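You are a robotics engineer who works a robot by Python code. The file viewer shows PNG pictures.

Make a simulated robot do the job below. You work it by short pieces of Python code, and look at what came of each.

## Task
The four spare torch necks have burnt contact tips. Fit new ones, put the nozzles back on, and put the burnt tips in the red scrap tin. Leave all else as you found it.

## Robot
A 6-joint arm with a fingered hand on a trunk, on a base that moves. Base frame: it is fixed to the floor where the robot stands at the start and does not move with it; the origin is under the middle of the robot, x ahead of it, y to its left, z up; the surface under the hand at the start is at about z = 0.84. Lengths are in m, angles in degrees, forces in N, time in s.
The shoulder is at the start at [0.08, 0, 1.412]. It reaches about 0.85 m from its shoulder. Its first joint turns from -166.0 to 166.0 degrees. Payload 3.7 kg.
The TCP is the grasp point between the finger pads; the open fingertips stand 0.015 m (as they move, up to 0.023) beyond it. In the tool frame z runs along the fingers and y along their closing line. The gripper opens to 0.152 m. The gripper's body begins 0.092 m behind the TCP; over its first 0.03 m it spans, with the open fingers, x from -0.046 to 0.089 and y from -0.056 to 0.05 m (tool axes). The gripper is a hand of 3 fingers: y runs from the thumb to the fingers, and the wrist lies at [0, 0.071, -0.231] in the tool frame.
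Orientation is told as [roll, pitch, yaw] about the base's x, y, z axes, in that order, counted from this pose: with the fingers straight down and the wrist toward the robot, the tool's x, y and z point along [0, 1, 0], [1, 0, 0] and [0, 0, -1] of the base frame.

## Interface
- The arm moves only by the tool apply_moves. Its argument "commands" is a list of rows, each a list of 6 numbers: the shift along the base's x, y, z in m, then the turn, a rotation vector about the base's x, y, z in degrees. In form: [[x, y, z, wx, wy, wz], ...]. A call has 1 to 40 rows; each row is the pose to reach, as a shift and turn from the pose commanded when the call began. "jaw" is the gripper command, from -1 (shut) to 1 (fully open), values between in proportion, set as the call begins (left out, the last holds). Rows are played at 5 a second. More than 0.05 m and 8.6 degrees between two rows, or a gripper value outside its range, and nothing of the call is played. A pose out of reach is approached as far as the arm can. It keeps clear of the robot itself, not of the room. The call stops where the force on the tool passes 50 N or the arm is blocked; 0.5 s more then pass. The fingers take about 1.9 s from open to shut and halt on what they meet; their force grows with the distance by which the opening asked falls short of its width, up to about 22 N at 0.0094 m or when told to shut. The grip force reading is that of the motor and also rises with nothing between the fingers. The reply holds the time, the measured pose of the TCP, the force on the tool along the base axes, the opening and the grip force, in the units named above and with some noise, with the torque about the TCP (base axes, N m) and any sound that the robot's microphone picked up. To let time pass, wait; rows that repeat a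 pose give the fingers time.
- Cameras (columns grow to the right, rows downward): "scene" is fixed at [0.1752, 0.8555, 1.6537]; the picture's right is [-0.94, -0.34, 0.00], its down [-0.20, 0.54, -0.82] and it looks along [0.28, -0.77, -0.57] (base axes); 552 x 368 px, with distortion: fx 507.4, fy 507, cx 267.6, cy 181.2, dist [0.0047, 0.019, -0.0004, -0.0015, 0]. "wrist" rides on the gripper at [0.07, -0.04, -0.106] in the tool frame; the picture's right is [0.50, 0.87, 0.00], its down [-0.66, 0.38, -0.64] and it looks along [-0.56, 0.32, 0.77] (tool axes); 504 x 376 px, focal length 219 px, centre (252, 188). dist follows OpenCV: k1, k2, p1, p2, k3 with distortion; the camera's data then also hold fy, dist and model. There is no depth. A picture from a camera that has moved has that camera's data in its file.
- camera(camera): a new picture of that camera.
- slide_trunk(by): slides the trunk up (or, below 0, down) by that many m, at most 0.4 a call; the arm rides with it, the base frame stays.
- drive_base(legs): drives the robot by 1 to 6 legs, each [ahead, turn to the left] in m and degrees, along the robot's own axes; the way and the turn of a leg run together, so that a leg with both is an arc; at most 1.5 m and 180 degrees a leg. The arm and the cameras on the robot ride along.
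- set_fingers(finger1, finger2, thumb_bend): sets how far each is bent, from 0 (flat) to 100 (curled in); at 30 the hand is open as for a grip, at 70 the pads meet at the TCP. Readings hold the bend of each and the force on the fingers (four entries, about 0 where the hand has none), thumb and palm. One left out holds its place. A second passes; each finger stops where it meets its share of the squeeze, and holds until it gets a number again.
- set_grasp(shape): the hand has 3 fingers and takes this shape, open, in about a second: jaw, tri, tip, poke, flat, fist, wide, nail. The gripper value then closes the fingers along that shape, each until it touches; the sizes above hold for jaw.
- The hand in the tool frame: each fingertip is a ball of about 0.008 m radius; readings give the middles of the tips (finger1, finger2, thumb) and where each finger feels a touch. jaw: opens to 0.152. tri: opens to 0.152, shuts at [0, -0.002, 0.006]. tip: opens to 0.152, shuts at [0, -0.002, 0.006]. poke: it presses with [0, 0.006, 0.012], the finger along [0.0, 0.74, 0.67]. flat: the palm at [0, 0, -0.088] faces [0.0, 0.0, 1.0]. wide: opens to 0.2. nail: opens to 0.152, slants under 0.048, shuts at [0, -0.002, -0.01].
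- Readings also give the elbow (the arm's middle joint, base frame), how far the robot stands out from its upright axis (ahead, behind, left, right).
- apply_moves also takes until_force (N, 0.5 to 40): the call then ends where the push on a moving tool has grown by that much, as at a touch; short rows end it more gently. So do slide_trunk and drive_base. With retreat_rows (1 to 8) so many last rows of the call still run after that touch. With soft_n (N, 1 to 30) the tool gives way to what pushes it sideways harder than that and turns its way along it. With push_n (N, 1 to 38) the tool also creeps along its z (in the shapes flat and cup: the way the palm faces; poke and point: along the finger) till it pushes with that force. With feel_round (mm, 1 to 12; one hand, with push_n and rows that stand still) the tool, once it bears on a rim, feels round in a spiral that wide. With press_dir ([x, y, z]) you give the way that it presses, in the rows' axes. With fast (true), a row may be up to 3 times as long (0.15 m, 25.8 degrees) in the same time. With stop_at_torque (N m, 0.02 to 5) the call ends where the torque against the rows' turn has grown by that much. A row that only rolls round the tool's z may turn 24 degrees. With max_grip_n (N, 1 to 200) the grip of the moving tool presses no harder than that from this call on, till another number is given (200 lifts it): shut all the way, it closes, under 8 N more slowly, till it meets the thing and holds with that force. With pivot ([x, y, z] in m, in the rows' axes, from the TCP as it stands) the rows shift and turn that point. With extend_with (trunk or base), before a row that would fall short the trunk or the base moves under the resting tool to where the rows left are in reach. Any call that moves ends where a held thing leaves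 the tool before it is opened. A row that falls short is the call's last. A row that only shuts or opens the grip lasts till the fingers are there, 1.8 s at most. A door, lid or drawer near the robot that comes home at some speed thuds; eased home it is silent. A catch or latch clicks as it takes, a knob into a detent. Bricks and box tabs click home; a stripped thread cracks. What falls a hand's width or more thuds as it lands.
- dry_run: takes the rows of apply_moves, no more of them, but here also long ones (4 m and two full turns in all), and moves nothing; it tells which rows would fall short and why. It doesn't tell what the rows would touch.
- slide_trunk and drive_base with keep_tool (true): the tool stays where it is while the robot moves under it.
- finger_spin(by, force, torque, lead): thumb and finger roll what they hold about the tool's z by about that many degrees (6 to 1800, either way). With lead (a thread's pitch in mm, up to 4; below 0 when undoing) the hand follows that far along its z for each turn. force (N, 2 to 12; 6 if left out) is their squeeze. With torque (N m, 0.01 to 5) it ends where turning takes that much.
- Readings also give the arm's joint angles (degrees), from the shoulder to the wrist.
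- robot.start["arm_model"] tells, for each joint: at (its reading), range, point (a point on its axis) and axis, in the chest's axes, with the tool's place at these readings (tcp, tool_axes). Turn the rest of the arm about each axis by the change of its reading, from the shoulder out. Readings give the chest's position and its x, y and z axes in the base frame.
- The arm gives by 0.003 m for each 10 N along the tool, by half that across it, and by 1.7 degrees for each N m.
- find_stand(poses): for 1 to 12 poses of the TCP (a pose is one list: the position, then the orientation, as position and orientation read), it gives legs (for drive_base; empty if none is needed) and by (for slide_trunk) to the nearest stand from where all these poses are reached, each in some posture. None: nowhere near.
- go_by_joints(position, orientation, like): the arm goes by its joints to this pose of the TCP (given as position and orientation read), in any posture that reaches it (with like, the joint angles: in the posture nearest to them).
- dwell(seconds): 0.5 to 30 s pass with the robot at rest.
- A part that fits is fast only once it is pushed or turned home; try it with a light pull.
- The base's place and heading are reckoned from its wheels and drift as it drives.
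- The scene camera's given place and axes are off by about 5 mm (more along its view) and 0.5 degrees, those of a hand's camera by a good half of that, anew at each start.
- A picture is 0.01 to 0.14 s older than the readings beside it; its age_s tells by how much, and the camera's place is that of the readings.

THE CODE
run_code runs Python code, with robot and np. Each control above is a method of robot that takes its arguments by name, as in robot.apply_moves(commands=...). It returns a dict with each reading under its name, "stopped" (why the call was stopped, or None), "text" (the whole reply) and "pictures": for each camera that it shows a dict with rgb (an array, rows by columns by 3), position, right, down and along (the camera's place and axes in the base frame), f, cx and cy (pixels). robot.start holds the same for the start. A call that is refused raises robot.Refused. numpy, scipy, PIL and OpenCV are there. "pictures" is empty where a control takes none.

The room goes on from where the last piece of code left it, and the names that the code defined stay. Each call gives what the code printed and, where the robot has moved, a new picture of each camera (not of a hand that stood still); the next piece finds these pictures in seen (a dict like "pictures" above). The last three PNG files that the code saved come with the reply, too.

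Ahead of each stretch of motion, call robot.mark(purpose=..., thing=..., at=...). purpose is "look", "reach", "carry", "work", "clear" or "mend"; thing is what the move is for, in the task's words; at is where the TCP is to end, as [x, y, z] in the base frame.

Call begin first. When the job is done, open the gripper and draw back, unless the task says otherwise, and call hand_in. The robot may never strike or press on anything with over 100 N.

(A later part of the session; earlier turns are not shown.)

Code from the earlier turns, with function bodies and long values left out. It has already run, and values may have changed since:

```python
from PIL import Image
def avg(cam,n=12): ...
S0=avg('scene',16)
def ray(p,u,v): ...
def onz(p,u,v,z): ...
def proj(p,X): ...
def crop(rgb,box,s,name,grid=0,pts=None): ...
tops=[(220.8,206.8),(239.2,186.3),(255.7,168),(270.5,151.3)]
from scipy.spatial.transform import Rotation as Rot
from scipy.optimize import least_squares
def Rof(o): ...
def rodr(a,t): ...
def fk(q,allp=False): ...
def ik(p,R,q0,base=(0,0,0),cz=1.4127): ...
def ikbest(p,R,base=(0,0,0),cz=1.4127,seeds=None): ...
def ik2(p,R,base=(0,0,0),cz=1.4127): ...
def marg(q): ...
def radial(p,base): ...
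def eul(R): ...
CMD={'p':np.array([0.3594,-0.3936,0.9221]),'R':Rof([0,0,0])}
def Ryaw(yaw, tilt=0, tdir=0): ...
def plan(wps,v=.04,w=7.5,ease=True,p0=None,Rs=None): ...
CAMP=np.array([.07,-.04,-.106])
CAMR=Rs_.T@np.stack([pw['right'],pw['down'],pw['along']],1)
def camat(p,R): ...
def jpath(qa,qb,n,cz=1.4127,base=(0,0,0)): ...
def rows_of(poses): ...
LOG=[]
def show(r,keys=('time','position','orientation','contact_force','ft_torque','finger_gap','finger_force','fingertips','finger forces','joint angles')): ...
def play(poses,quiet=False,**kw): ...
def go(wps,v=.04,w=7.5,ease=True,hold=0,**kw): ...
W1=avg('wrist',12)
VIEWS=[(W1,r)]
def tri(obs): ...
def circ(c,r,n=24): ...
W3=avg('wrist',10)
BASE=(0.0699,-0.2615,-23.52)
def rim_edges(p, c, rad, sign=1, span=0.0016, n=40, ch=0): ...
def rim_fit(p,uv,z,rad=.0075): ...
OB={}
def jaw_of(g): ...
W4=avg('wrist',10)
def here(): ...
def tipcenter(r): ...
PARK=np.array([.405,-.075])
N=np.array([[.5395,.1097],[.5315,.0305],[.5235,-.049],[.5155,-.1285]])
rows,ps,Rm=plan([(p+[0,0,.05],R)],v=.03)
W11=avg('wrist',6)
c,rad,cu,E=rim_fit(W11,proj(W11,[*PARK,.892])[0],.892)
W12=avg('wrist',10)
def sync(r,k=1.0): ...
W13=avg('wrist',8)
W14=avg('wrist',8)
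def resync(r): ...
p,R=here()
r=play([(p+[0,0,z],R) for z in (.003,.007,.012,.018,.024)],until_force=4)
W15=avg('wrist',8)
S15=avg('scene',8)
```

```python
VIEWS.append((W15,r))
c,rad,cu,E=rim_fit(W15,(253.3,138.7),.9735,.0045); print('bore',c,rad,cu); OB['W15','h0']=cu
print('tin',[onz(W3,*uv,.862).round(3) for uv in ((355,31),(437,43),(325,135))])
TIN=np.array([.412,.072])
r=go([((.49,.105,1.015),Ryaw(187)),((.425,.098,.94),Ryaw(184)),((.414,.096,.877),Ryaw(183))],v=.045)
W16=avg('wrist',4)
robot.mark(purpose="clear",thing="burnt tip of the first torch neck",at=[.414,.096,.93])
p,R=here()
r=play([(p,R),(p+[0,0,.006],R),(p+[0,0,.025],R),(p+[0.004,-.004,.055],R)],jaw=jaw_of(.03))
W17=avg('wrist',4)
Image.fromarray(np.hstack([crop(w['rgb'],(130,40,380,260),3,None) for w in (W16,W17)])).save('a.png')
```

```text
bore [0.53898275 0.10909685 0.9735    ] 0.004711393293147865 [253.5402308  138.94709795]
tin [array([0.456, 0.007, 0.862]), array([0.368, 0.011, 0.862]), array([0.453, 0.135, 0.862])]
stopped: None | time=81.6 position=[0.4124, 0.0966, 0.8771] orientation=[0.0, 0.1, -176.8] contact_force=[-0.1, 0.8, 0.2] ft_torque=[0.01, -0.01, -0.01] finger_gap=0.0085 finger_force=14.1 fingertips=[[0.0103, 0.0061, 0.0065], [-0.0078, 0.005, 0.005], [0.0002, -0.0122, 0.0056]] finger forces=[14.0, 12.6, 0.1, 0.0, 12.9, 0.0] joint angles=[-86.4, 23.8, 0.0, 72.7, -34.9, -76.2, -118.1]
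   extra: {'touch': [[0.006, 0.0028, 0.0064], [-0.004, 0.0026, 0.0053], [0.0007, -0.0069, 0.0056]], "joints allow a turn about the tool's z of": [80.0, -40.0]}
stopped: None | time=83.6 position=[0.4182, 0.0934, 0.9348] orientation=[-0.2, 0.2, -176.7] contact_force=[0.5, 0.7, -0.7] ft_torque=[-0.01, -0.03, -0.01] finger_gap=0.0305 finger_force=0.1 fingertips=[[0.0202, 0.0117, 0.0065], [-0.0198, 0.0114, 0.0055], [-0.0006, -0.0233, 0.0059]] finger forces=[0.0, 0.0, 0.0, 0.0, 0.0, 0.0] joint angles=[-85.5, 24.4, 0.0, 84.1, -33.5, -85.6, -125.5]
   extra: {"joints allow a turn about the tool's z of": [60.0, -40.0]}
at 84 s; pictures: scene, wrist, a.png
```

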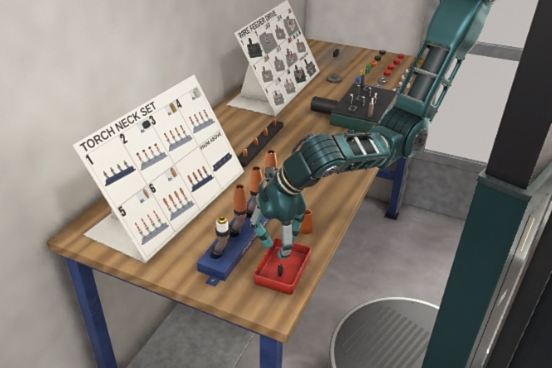

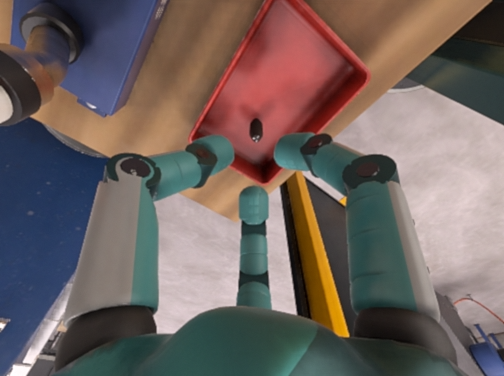

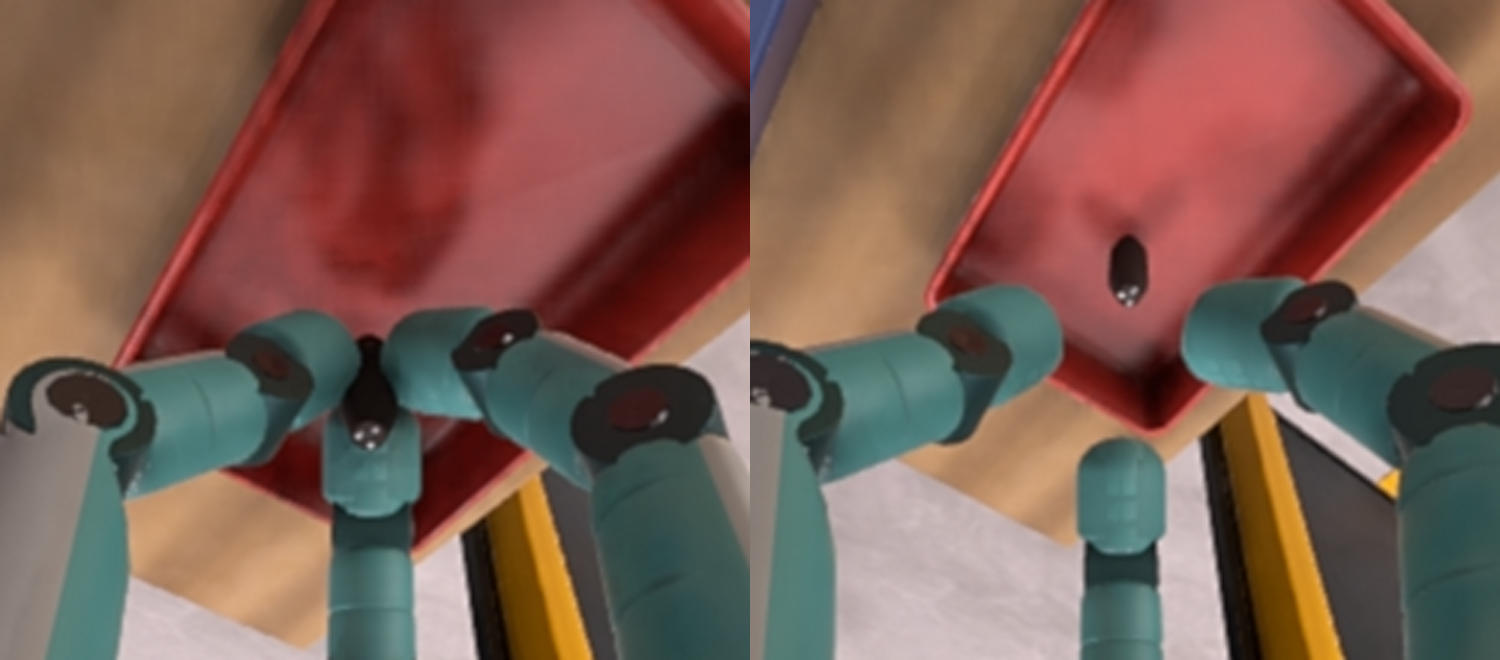

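```python
S17=avg('scene',8)
crop(S17['rgb'],(285,195,330,245),14,'a.png',5)
sh=np.array([-.002,-.0083,0])
for k in (1,2,3): print(k,(onz(W1,*OB['W1',k],1.0045)+sh).round(4))
print('W3',[onz(W3,*OB['W3',k],1.0045).round(4) for k in (0,1)])
for z in (.836,.84,.845): print(z,'cardR',(onz(W1,140,6.5,z)+sh).round(4),'cardL',(onz(W1,351.2,150,z)+sh).round(4),'stand',(onz(W1,453,78,z)+sh).round(4))
crop(W1['rgb'],(40,0,160,50),10,'b.png',10)
crop(W4['rgb'],(0,0,140,80),8,'c.png',10)
```

```text
1 [0.5359 0.0324 1.0045]
2 [ 0.5286 -0.0487  1.0045]
3 [ 0.5214 -0.1297  1.0045]
W3 [array([0.5395, 0.1093, 1.0045]), array([0.5317, 0.0296, 1.0045])]
0.836 cardR [ 0.6485 -0.2544  0.836 ] cardL [0.7164 0.1707 0.836 ] stand [0.5228 0.1537 0.836 ]
0.84 cardR [ 0.6454 -0.2527  0.84  ] cardL [0.7124 0.1669 0.84  ] stand [0.5214 0.15   0.84  ]
0.845 cardR [ 0.6416 -0.2505  0.845 ] cardL [0.7074 0.1621 0.845 ] stand [0.5196 0.1455 0.845 ]
at 84 s; pictures: a.png, b.png, c.png
```

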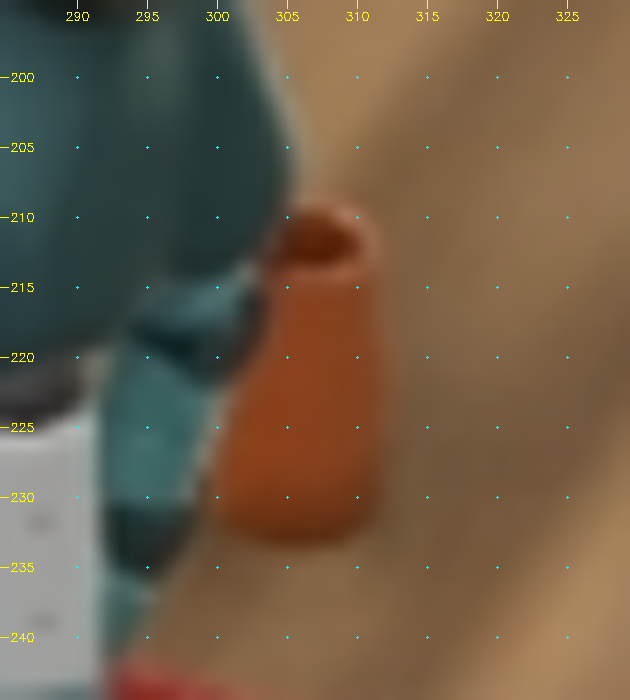

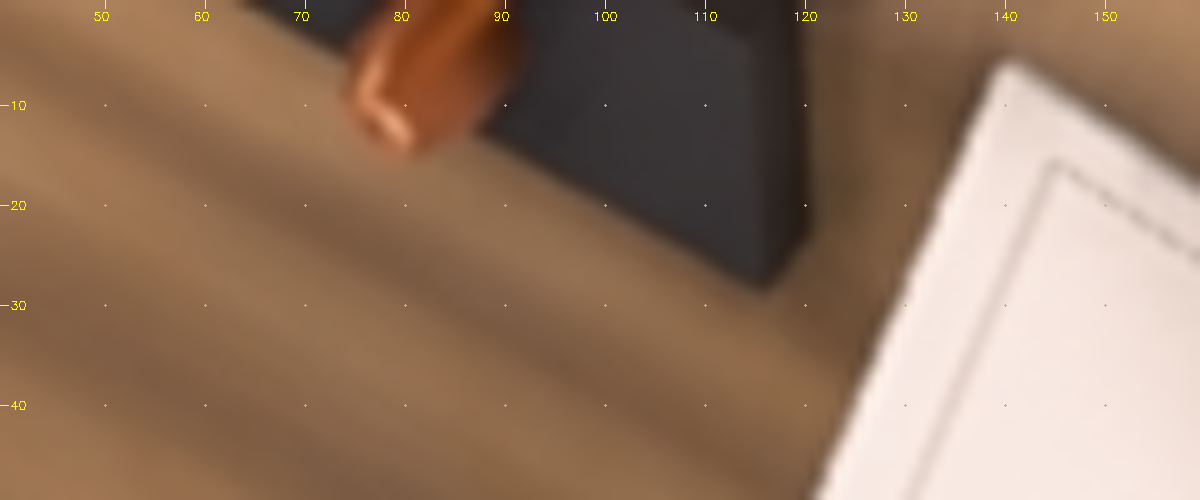

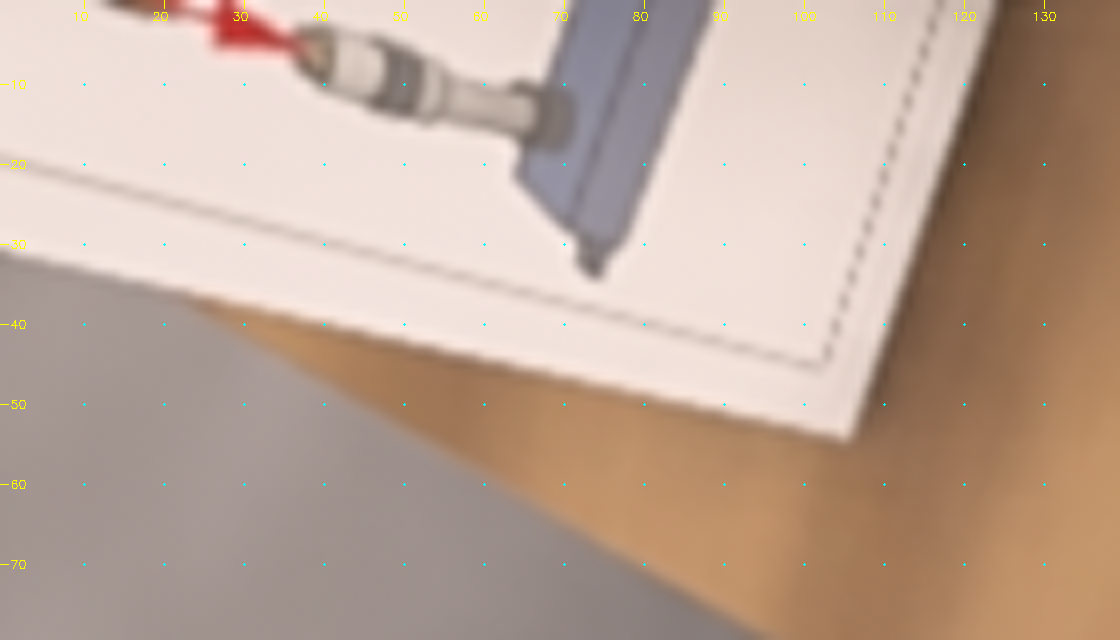

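```python
print('cardL W4',onz(W4,106,54.5,.84))
P3=np.array([[.5393,.1098,1.0045],[.5317,.0300,1.0045],[.524,-.0497,1.0045],[.5163,-.1293,1.0045],[.403,-.0745,.892],[.456,.007,.862],[.368,.011,.862],[.453,.135,.862]])
UV=np.array(tops+[(307,211.6),(275,237.5),(311,247),(253.5,274)])
wt=np.array([1,1,1,1,1,.3,.3,.3])
def adj(p,x):
    Rr=Rot.from_rotvec(x[3:6]).as_matrix(); q=dict(p); q['position']=np.array(p['position'])+x[:3]
    for k in('right','down','along'): q[k]=Rr@np.array(p[k])
    return q
s=least_squares(lambda x:np.r_[((proj(adj(S0,x),P3)-UV)*wt[:,None]/.3).ravel(),x[:3]/.01,x[3:]/.015],np.zeros(6))
SX=s.x; SC=adj(S0,SX); print(SX.round(4),(proj(SC,P3)-UV).round(1).tolist())
for z in (.836,.84): print(z,'cardR',onz(SC,244,171,z).round(4),'cardL',onz(SC,145.7,262.5,z).round(4))
ttop=[(245,149),(255.3,138),(265,128),(274,119)]
for z in (.87,.875,.88): print(z,np.array([onz(SC,*b,z) for b in ttop]).round(4).tolist(),(onz(W1,79,11,z)+sh).round(4))
A=onz(SC,145.7,262.5,.84);B=onz(SC,244,171,.84); e=(B-A)/np.linalg.norm(B-A)
o,d=ray(SC,194,74.5); CT=o+((B-o)@e)/(d@e)*d; CB=B; print(CB,CT)
```

```text
cardL W4 [0.70927966 0.16399586 0.84      ]
[-0.0042 -0.0045 -0.0021  0.0015  0.0086  0.0035] [[-0.0, -0.0], [-0.0, -0.0], [-0.0, -0.1], [0.1, 0.1], [-0.1, -0.0], [-0.5, -0.4], [-0.7, 0.2], [2.3, 0.8]]
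0.836 cardR [ 0.6415 -0.2576  0.836 ] cardL [0.7093 0.1626 0.836 ]
0.84 cardR [ 0.6391 -0.2522  0.84  ] cardL [0.7067 0.166  0.84  ]
0.87 [[0.6626, -0.3188, 0.87], [0.6574, -0.3887, 0.87], [0.6513, -0.4569, 0.87], [0.6446, -0.5227, 0.87]] [ 0.6689 -0.3166  0.87  ]
0.875 [[0.6595, -0.3113, 0.875], [0.6542, -0.3807, 0.875], [0.6482, -0.4486, 0.875], [0.6416, -0.5139, 0.875]] [ 0.6642 -0.313   0.875 ]
0.88 [[0.6563, -0.3038, 0.88], [0.6511, -0.3728, 0.88], [0.6451, -0.4402, 0.88], [0.6386, -0.5051, 0.88]] [ 0.6595 -0.3093  0.88  ]
[ 0.63914506 -0.25216711  0.84      ] [ 0.78724824 -0.27607861  1.10034909]
at 84 s; pictures: none, as the robot has not moved
```

```python
T=np.array([[.661,-.314],[.654,-.381],[.648,-.449],[.6415,-.515]])
def check(wps,v=.045):
    rows,ps,Rm=plan(wps,v); m=[marg(ik2(p,R,BASE,1.412)) for p,R in zip(ps,Rm)]; print('margins',np.round(m).astype(int).tolist()); return min(m)
wps=[((.445,.02,1.02),Ryaw(178)),((.53,-.13,1.045),Ryaw(166)),((.62,-.28,1.0),Ryaw(155)),((.657,-.318,.912),Ryaw(152))]
assert check(wps)>4
robot.mark(purpose="reach",thing="new contact tip",at=[*T[0],.866])
r=go(wps,v=.045,jaw=jaw_of(.03),hold=1)
W18=avg('wrist',10); VIEWS.append((W18,r))
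crop(W18['rgb'],(200,70,310,200),8,'a.png',10,proj(W18,np.vstack([circ([*T[0],.85],.0055,12),[*T[0],.875]])))
```

```text
margins [26, 20, 15, 12, 11, 10, 11, 12, 15, 17, 17, 18, 19, 22, 23]
stopped: None | time=87.0 position=[0.6578, -0.3183, 0.9113] orientation=[-0.1, 0.0, 152.0] contact_force=[0.2, -1.2, 0.8] ft_torque=[-0.02, 0.0, 0.0] finger_gap=0.0305 finger_force=0.1 fingertips=[[0.0202, 0.0117, 0.0065], [-0.0198, 0.0114, 0.0055], [-0.0006, -0.0233, 0.0059]] finger forces=[0.0, 0.0, 0.1, 0.0, 0.0, 0.1] joint angles=[-24.5, 27.4, 0.0, 74.2, -19.7, -66.6, -148.9]
   extra: {"joints allow a turn about the tool's z of": [80.0, -10.0]}
at 87 s; pictures: scene, wrist, a.png
```

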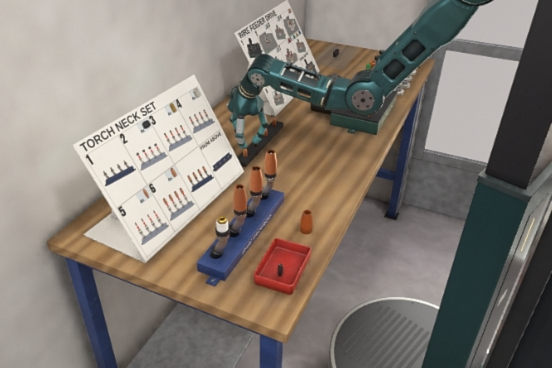

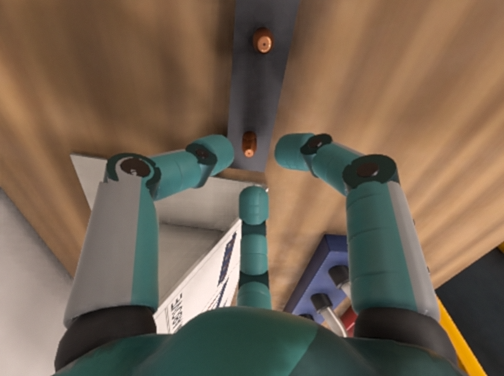

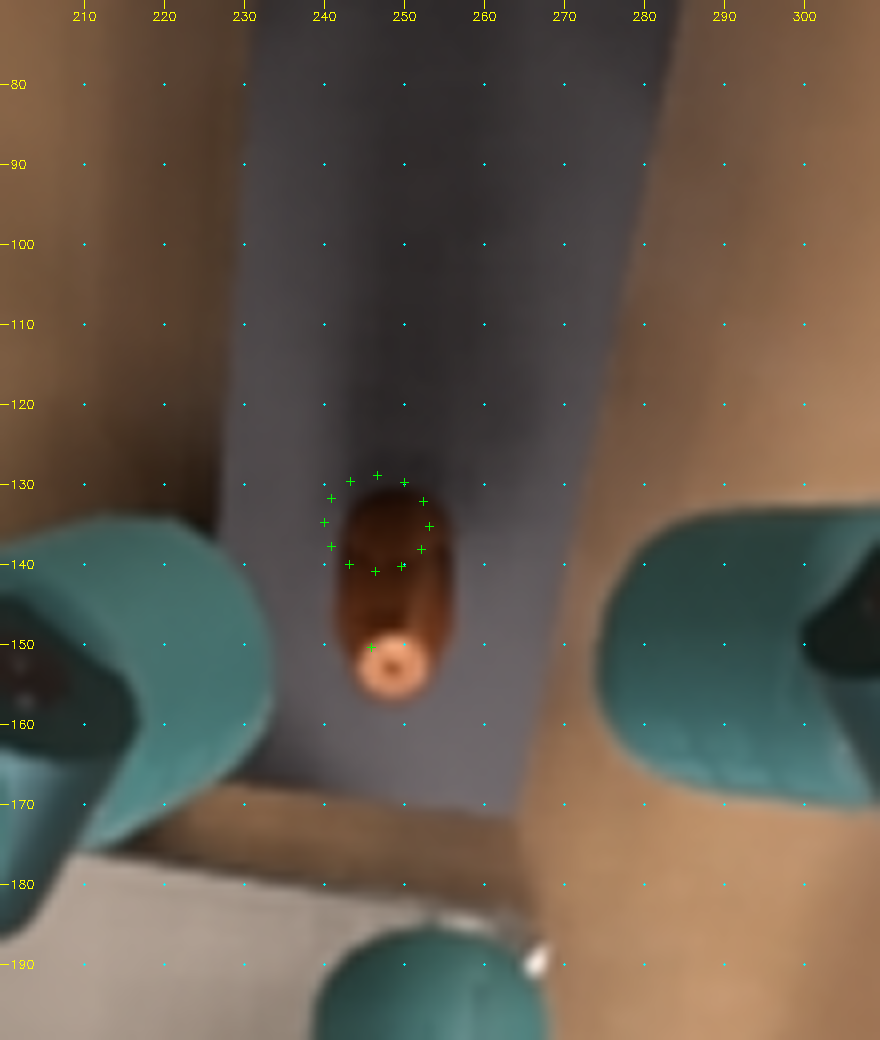

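```python
def blob(p,uv,rad=7,ch=0):
    g=p['rgb'][...,ch].astype(float); u,v=uv
    for _ in range(4):
        Y,X=np.mgrid[int(v)-rad-1:int(v)+rad+2,int(u)-rad-1:int(u)+rad+2]; a=g[Y,X]; m=(X-u)**2+(Y-v)**2<=rad*rad
        th=np.percentile(a[m],90)*.8; w=np.clip((a-th)/(.1*th)+.5,0,1)*m
        from scipy.ndimage import binary_fill_holes
        w=np.maximum(w,binary_fill_holes(w>.5)); u,v=(w*X).sum()/w.sum(),(w*Y).sum()/w.sum()
    return np.array([u,v])
t1=blob(W18,(248.5,152.7),6); print(t1)
crop(W18['rgb'],(240,20,285,65),14,'a.png',5)
W1s=dict(W1); W1s['position']=W1['position']+sh
print(tri([(W18,t1),(SC,(245,149))]),tri([(W18,t1),(W1s,(78.5,11))]))
for z in (.872,.875,.878): print(z,onz(W18,*t1,z).round(4),onz(W18,263,44,z).round(4),onz(W18,249,136.7,z-.026).round(4))
print('card corner',onz(W18,266.5,189.5,.84))
```

```text
[248.67814733 152.84814682]
(array([ 0.65922987, -0.31166812,  0.87476375]), [[-0.4, 0.1], [0.1, 0.0]]) (array([ 0.66021798, -0.31224833,  0.87761946]), [[-1.8, 1.4], [-1.0, -1.8]])
0.872 [ 0.6589 -0.3101  0.872 ] [ 0.6527 -0.3813  0.872 ] [ 0.6589 -0.3105  0.846 ]
0.875 [ 0.6589 -0.3119  0.875 ] [ 0.6528 -0.3816  0.875 ] [ 0.6589 -0.3121  0.849 ]
0.878 [ 0.6589 -0.3138  0.878 ] [ 0.653 -0.382  0.878] [ 0.659  -0.3136  0.852 ]
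card corner [ 0.63839179 -0.24620794  0.84      ]
at 87 s; pictures: a.png
```

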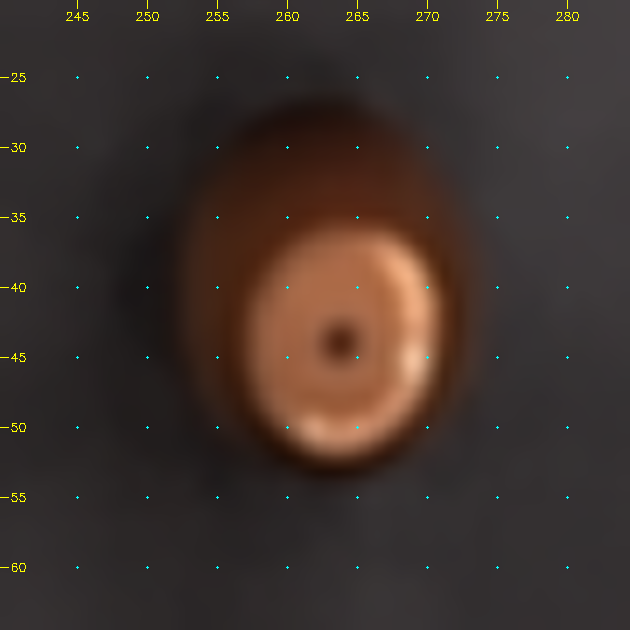

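```python
T=np.array([[.659,-.312],[.6524,-.3816],[.6458,-.4512],[.6392,-.5208]])
sync(r,.5)
r=go([((T[0][0],T[0][1]-.0005,.89),Ryaw(152),.02),((*T[0],.866),Ryaw(152),.012)],jaw=jaw_of(.024))
W19=avg('wrist',6); VIEWS.append((W19,r))
t1b=blob(W19,proj(W19,[*T[0],.875])[0],7); X=tri([(W18,t1),(W19,t1b)]); print(X)
crop(W19['rgb'],(205,120,305,230),7,'a.png',10,[t1b])
```

```text
stopped: None | time=88.4 position=[0.6588, -0.3111, 0.8717] orientation=[-0.2, 0.2, 152.1] contact_force=[-0.1, 0.4, 3.4] ft_torque=[-0.04, 0.0, 0.01] finger_gap=0.0238 finger_force=0.0 fingertips=[[0.0173, 0.0104, 0.0066], [-0.0167, 0.01, 0.006], [0.0, -0.0189, 0.0061]] finger forces=[1.3, 0.9, 0.0, 0.1, 1.7, 0.0] joint angles=[-25.4, 27.7, 0.0, 64.6, -22.1, -58.0, -144.1]
   extra: {'touch': [[0.0138, 0.0103, 0.0147], [-0.014, 0.0108, 0.0149], [0.0029, -0.0211, 0.0151]], "joints allow a turn about the tool's z of": [60.0, -20.0]}
(array([ 0.65913734, -0.31885654,  0.8865097 ]), [[-0.3, 0.0], [0.4, -0.0]])
at 88 s; pictures: scene, wrist, a.png
```

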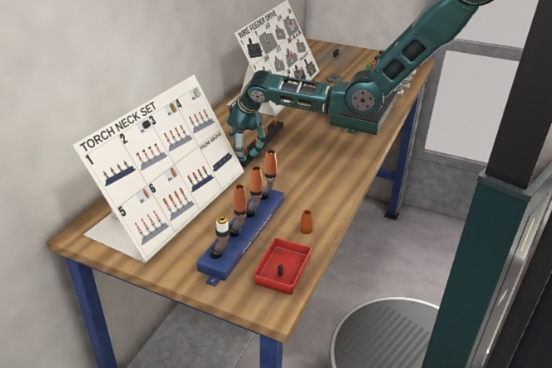

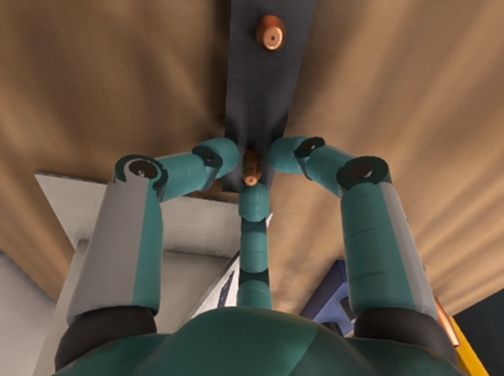

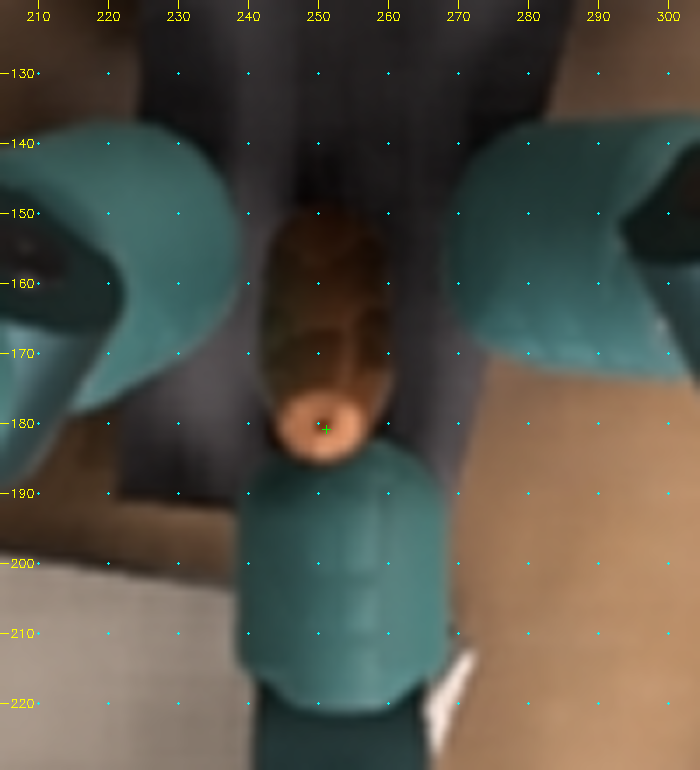

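```python
for z in (.883,.8865): print(z,onz(W18,*t1,z).round(4),onz(W19,250.7,180.2,z).round(4),onz(W19,251,156,z-.026).round(4),onz(W18,263.7,44,z).round(4),onz(W19,272,38.5,z).round(4))
robot.mark(purpose="mend",thing="new contact tip",at=[.659,-.3175,.8745])
p,R=here()
r=play([(p+[0,0,.007],R),(p+[0,-.003,.009],R),(p+[0,-.006,.0085],R),(p+[0,-.006,.0085],R)])
W20=avg('wrist',6)
crop(W20['rgb'],(205,120,305,230),7,'a.png',10)
```

```text
0.883 [ 0.6589 -0.3168  0.883 ] [ 0.6595 -0.3165  0.883 ] [ 0.6596 -0.316   0.857 ] [ 0.6528 -0.3826  0.883 ] [ 0.654  -0.3818  0.883 ]
0.8865 [ 0.6589 -0.3189  0.8865] [ 0.6596 -0.3193  0.8865] [ 0.6596 -0.3181  0.8605] [ 0.653  -0.383   0.8865] [ 0.6542 -0.3822  0.8865]
stopped: None | time=89.4 position=[0.6588, -0.3177, 0.8765] orientation=[-0.2, 0.2, 152.1] contact_force=[0.3, -0.2, 0.3] ft_torque=[-0.01, -0.04, 0.0] finger_gap=0.0234 finger_force=0.1 fingertips=[[0.0184, 0.0105, 0.0068], [-0.0167, 0.01, 0.006], [0.0, -0.0189, 0.0061]] finger forces=[0.0, 0.0, 0.0, 0.0, 0.1, 0.0] joint angles=[-24.7, 27.5, 0.0, 66.2, -21.3, -59.0, -145.5]
   extra: {"joints allow a turn about the tool's z of": [70.0, -20.0]}
at 89 s; pictures: scene, wrist, a.png
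```

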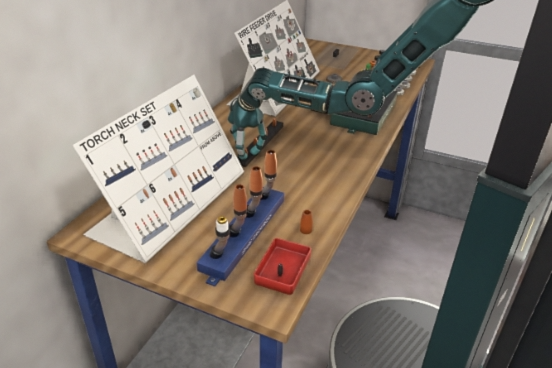

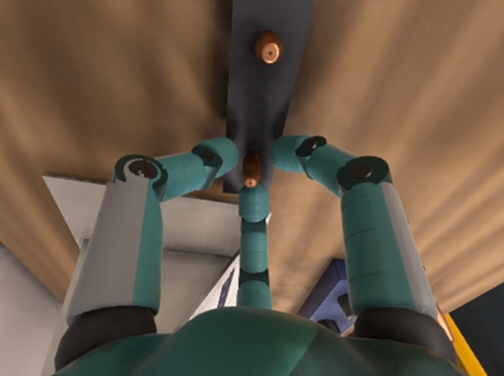

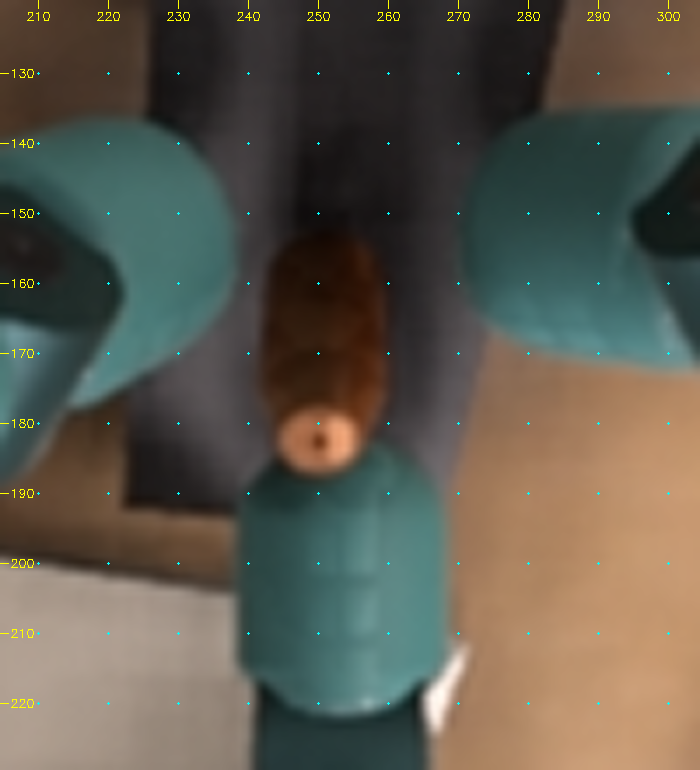

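```python
robot.mark(purpose="reach",thing="new contact tip",at=[.6595,-.3172,.875])
p,R=here(); p=p+[.0007,0,-.0015]
r=play([(p,R)]*2,jaw=-1,max_grip_n=12); print(tipcenter(r))
W21=avg('wrist',6); PICK=dict(p=np.array(r['position']),tc=tipcenter(r))
robot.mark(purpose="carry",thing="new contact tip",at=[*N[0],.995])
r=play([(p+[0,0,z],R) for z in (.004,.010,.018,.028,.04)],until_force=6); print(tipcenter(r))
W22=avg('wrist',8); S22=avg('scene',8)
Image.fromarray(np.hstack([crop(w['rgb'],(205,110,305,230),7,None,10) for w in (W21,W22)])).save('a.png')
crop(S22['rgb'],(220,110,280,175),12,'b.png',10)
```

```text
stopped: None | time=90.2 position=[0.6586, -0.3187, 0.8756] orientation=[-0.1, 0.3, 152.1] contact_force=[0.1, -0.6, 1.7] ft_torque=[0.0, 0.01, 0.0] finger_gap=0.0056 finger_force=0.6 fingertips=[[0.0102, 0.006, 0.0068], [-0.0127, 0.006, 0.007], [-0.0001, -0.0123, 0.007]] finger forces=[0.8, 1.4, 0.1, 0.0, 1.9, 0.1] joint angles=[-24.6, 27.6, 0.0, 65.7, -21.3, -58.7, -145.5]
   extra: {'touch': [[0.0036, 0.0021, 0.0071], [-0.0072, 0.0028, 0.0067], [-0.0007, -0.0057, 0.0068]], "joints allow a turn about the tool's z of": [60.0, -20.0]}
(array([-0.00125   ,  0.0003959 ,  0.00693333]), np.float64(0.012747878977928223), array([ 0.65887277, -0.31741633,  0.86866688]))
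stopped: None | time=92.3 position=[0.6583, -0.3188, 0.9151] orientation=[-0.1, 0.2, 152.1] contact_force=[0.3, -0.4, -0.1] ft_torque=[0.0, 0.03, 0.01] finger_gap=0.0065 finger_force=12.0 fingertips=[[0.0083, 0.0057, 0.0053], [-0.0115, 0.0074, 0.0052], [0.0001, -0.0105, 0.006]] finger forces=[9.5, 11.8, 0.0, 0.0, 11.8, 0.0] joint angles=[-24.7, 27.7, 0.0, 74.2, -19.8, -66.8, -148.8]
   extra: {'touch': [[0.003, 0.0023, 0.0066], [-0.0072, 0.0034, 0.0056], [-0.001, -0.006, 0.0066]], "joints allow a turn about the tool's z of": [80.0, -10.0]}
(array([-0.00209486,  0.00078629,  0.0055    ]), np.float64(0.01149772814330591), array([ 0.6586068 , -0.3165812 ,  0.90960095]))
at 92 s; pictures: scene, wrist, a.png, b.png
```

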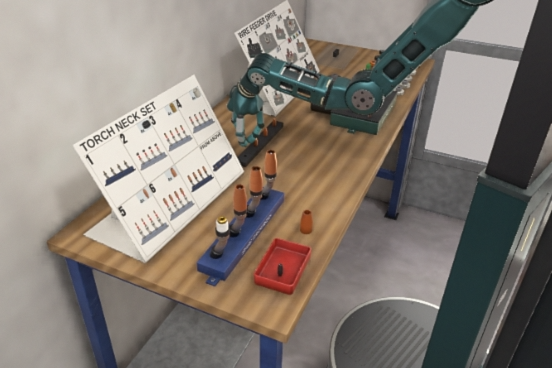

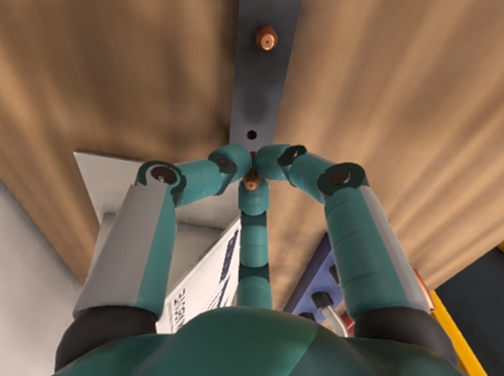

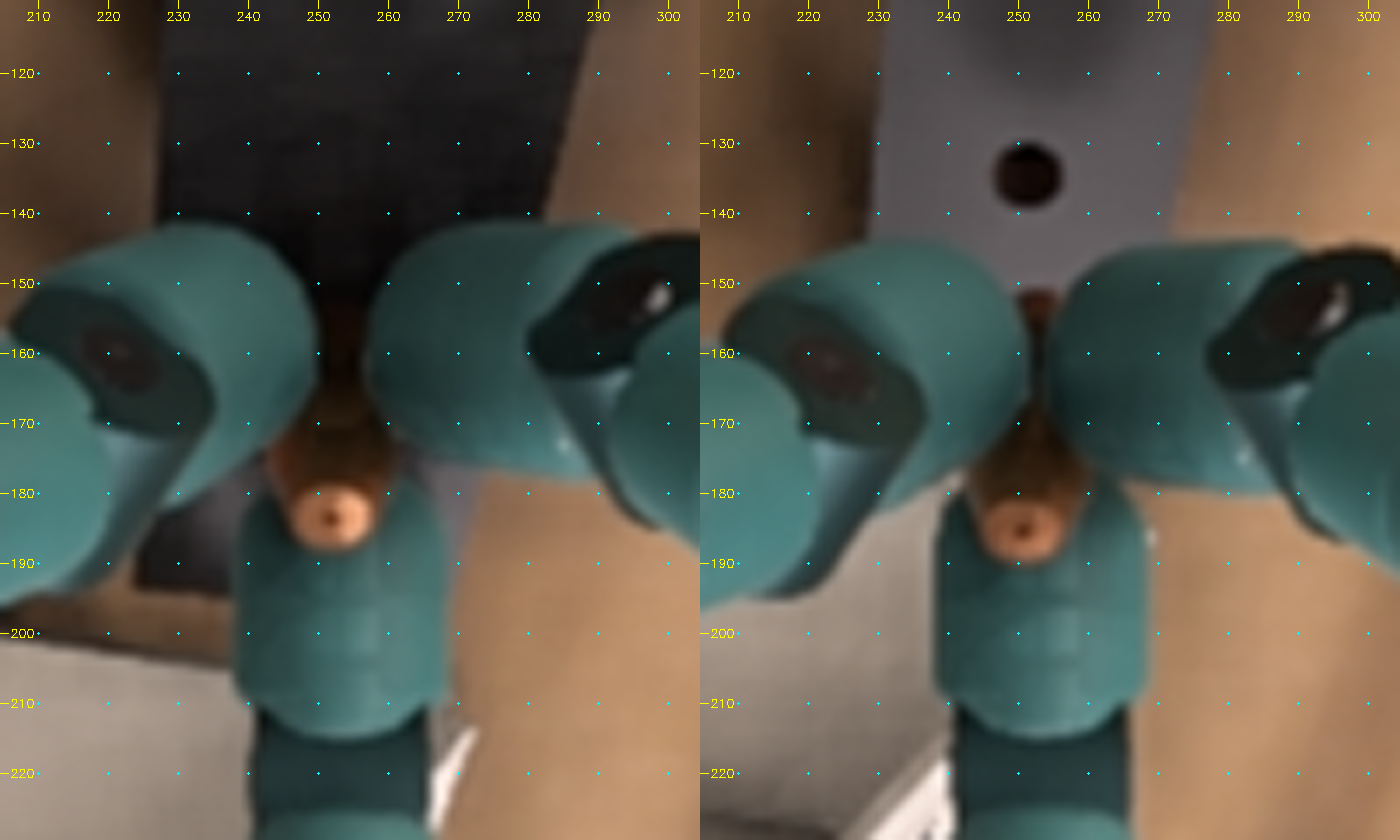

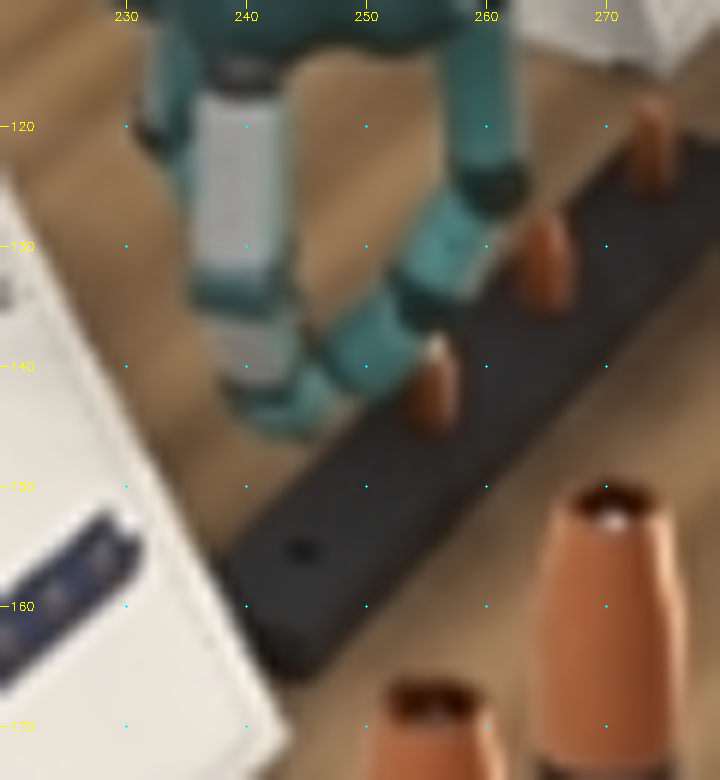

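```python
def tool_pt(uv,zt):
    d=CAMR@np.array([(uv[0]-252)/219.3,(uv[1]-188)/219.3,1]); return CAMP+d*(zt-CAMP[2])/d[2]
print(tool_pt((250.7,185.1),-.0074),tool_pt((251.8,183.5),-.0074),tool_pt((252.7,185.5),-.007))
HB=np.array([[.5390,.1091]])
off=np.array([-.0015,.0008,0])
tgt=np.r_[HB[0],1.012]-Ryaw(180)@off; print(tgt)
wps=[((.635,-.27,1.0),Ryaw(156)),((.595,-.12,1.045),Ryaw(166)),((.555,.06,1.045),Ryaw(178)),(tgt,Ryaw(180),.02)]
assert check(wps)>4
r=go(wps,v=.045,hold=1); print(tipcenter(r))
W23=avg('wrist',10); VIEWS.append((W23,r)); S23=avg('scene',8)
crop(W23['rgb'],(215,110,290,200),11,'a.png',5,proj(W23,circ([*HB[0],.9735],.0047,12)))
crop(S23['rgb'],(200,185,245,240),12,'b.png',10)
```

```text
[-0.00024608 -0.00025425 -0.0074    ] [ 0.00110802 -0.00029956 -0.0074    ] [-0.00020633  0.00106801 -0.007     ]
[0.5398 0.1076 1.012 ]
margins [22, 20, 18, 18, 18, 20, 19, 19, 20, 21, 23, 25, 26, 29, 31, 32]
stopped: None | time=96.2 position=[0.5385, 0.1097, 1.0139] orientation=[-0.2, 0.3, -179.8] contact_force=[0.3, 0.0, -0.9] ft_torque=[0.04, 0.02, -0.03] finger_gap=0.0059 finger_force=12.0 fingertips=[[0.0083, 0.0039, 0.006], [-0.0115, 0.0074, 0.0052], [0.0001, -0.0105, 0.006]] finger forces=[9.6, 13.1, 0.0, 0.1, 13.4, 0.0] joint angles=[-74.7, 42.9, 0.0, 67.6, -30.3, -83.3, -132.8]
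   extra: {'touch': [[0.0024, 0.0025, 0.0055], [-0.0065, 0.0038, 0.0059], [-0.0005, -0.007, 0.0057]], "joints allow a turn about the tool's z of": [50.0, -30.0]}
(array([-0.00250695,  0.00051924,  0.00573333]), np.float64(0.01132341782772292), array([0.53800193, 0.11222523, 1.00817281]))
at 96 s; pictures: scene, wrist, a.png, b.png
```

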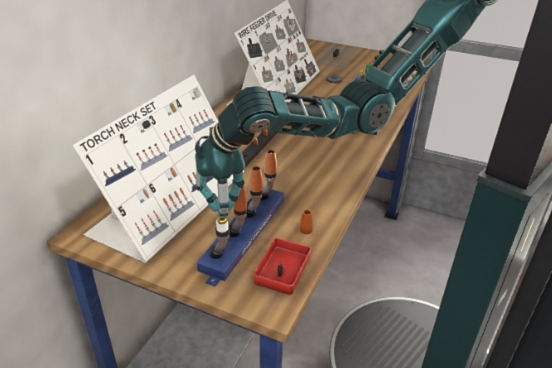

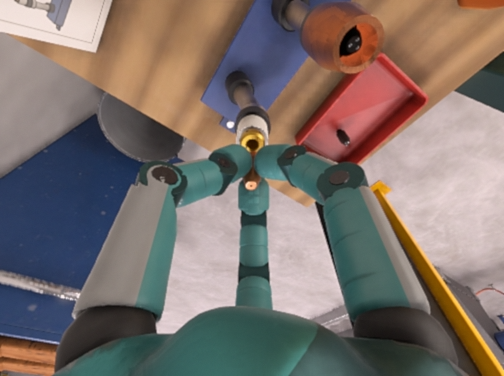

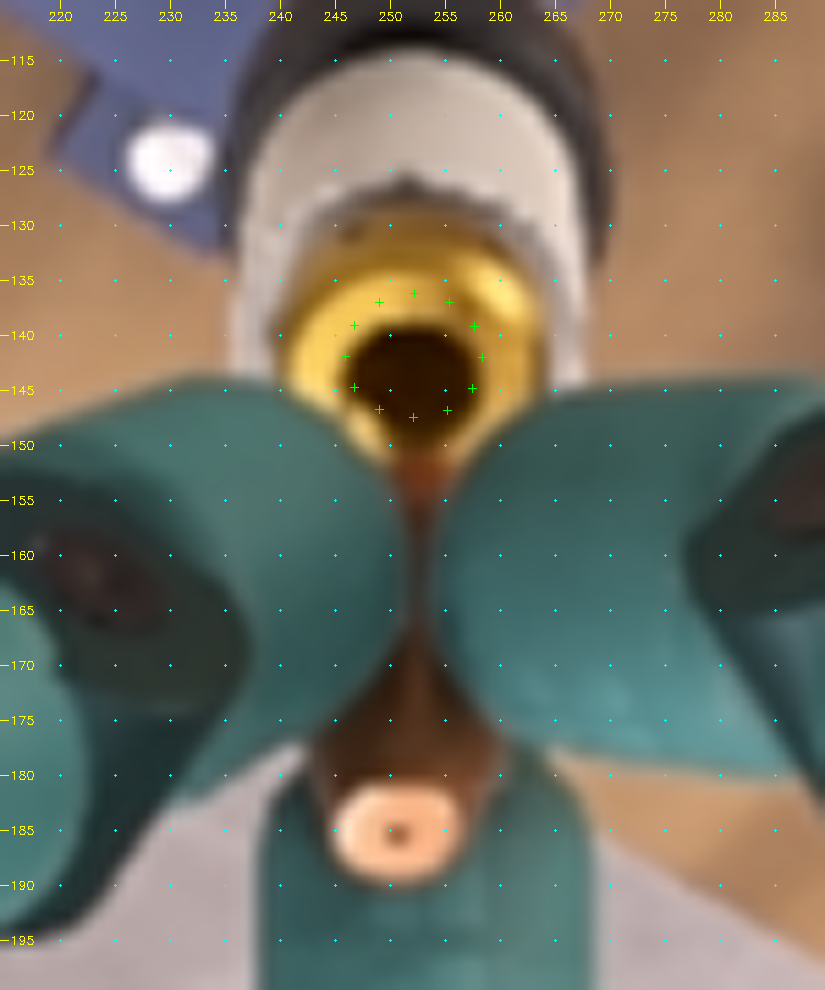

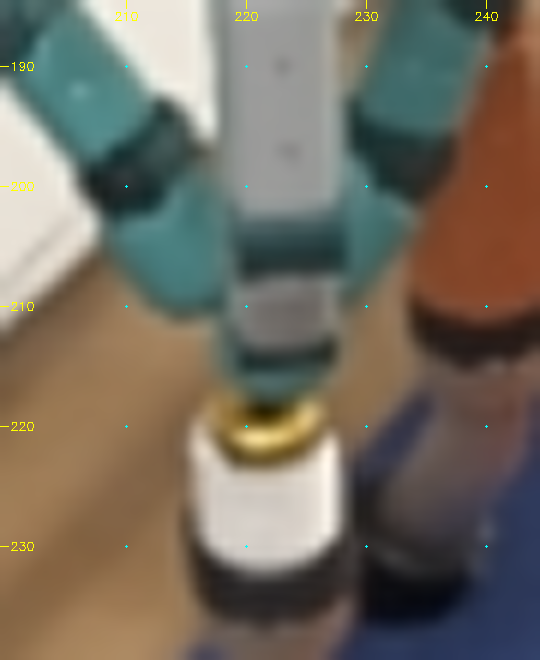

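```python
p,R=here()
r=play([(p-[0,0,z],R) for z in (.005,.010,.013,.015,.017,.019,.021,.023,.025)],until_force=2.5)
W24=avg('wrist',8); S24=avg('scene',8)
Image.fromarray(np.hstack([crop(w['rgb'],(215,110,290,200),9,None,5) for w in (W14,W24)])).save('a.png')
crop(S24['rgb'],(200,185,245,240),12,'b.png',10)
```

```text
stopped: stopped in row 3: the force on the tool changed by as much as was asked; the commanded pose now lies on the row's line, as far along as the tool got | time=97.4 position=[0.54, 0.1082, 1.007] orientation=[-0.2, 0.3, -179.8] contact_force=[0.2, 0.7, 0.7] ft_torque=[0.0, -0.03, 0.02] finger_gap=0.0062 finger_force=11.9 fingertips=[[0.0083, 0.0039, 0.006], [-0.0115, 0.0074, 0.0052], [0.0001, -0.0105, 0.006]] finger forces=[8.2, 12.7, 0.1, 0.0, 13.0, 0.0] joint angles=[-74.5, 42.6, 0.0, 66.5, -30.3, -82.0, -132.2]
   extra: {'touch': [[0.003, 0.0026, 0.0058], [-0.0069, 0.0035, 0.0051], [-0.001, -0.0058, 0.007]], "joints allow a turn about the tool's z of": [50.0, -30.0], 'stopped in row 3': "the force on the tool changed by as much as was asked; the commanded pose now lies on the row's line, as far along as the tool got"}
at 97 s; pictures: scene, wrist, a.png, b.png
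```

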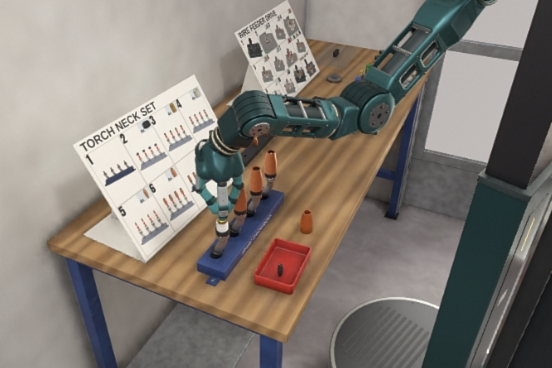

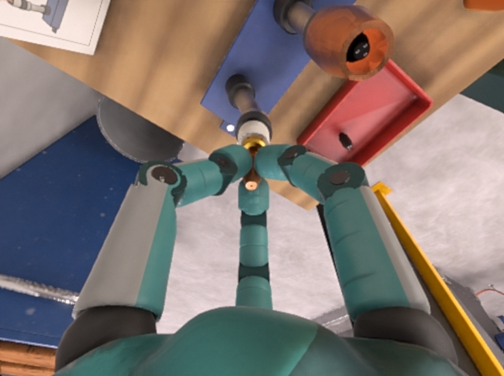

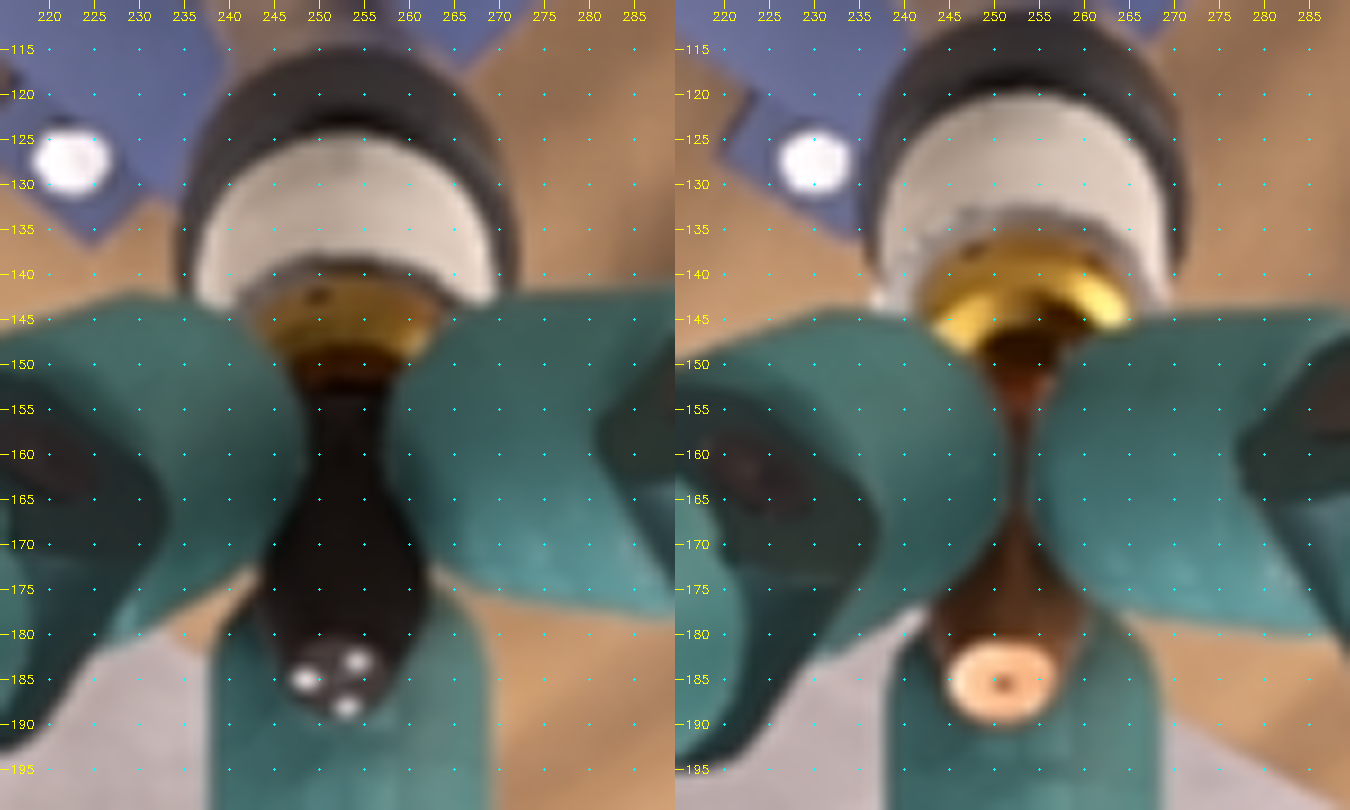

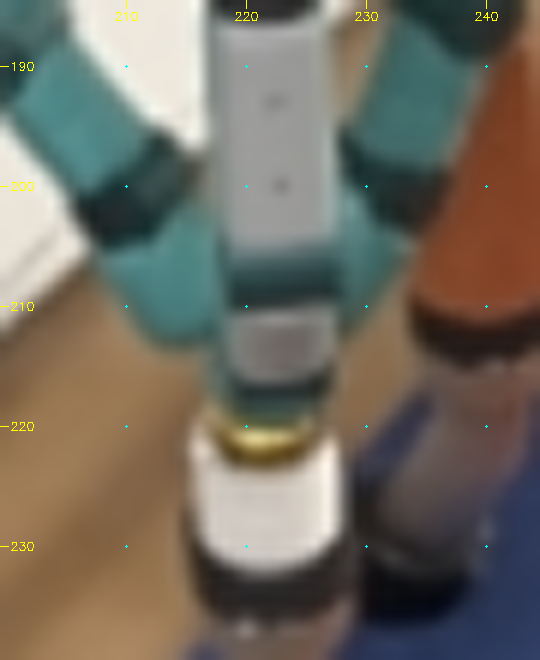

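```python
p,R=here(); d=np.array([-.0006,.0006,0])
r=play([(p+d-[0,0,z],R) for z in (.002,.004,.006,.008,.010,.012,.014,.016,.018)],until_force=4)
W25=avg('wrist',8); S25=avg('scene',8)
Image.fromarray(np.hstack([crop(w['rgb'],(215,110,290,200),9,None,5) for w in (W14,W25)])).save('a.png')
crop(S25['rgb'],(200,185,245,240),12,'b.png',10)
```

```text
stopped: stopped in row 3: the force on the tool changed by as much as was asked; the commanded pose now lies on the row's line, as far along as the tool got | time=98.5 position=[0.5389, 0.1082, 1.0063] orientation=[-0.1, 0.4, -179.7] contact_force=[-0.9, -0.2, 1.4] ft_torque=[-0.04, 0.01, -0.02] finger_gap=0.0053 finger_force=11.6 fingertips=[[0.0083, 0.0039, 0.006], [-0.0115, 0.0074, 0.0052], [0.0001, -0.0105, 0.006]] finger forces=[8.4, 12.6, 0.0, 0.0, 12.9, 0.0] joint angles=[-74.6, 42.6, 0.0, 66.5, -30.4, -82.1, -132.2]
   extra: {'touch': [[0.003, 0.0023, 0.0062], [-0.0066, 0.0036, 0.0055], [-0.0014, -0.0057, 0.0064]], "joints allow a turn about the tool's z of": [50.0, -30.0], 'stopped in row 3': "the force on the tool changed by as much as was asked; the commanded pose now lies on the row's line, as far along as the tool got"}
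at 98 s; pictures: scene, wrist, a.png, b.png
```

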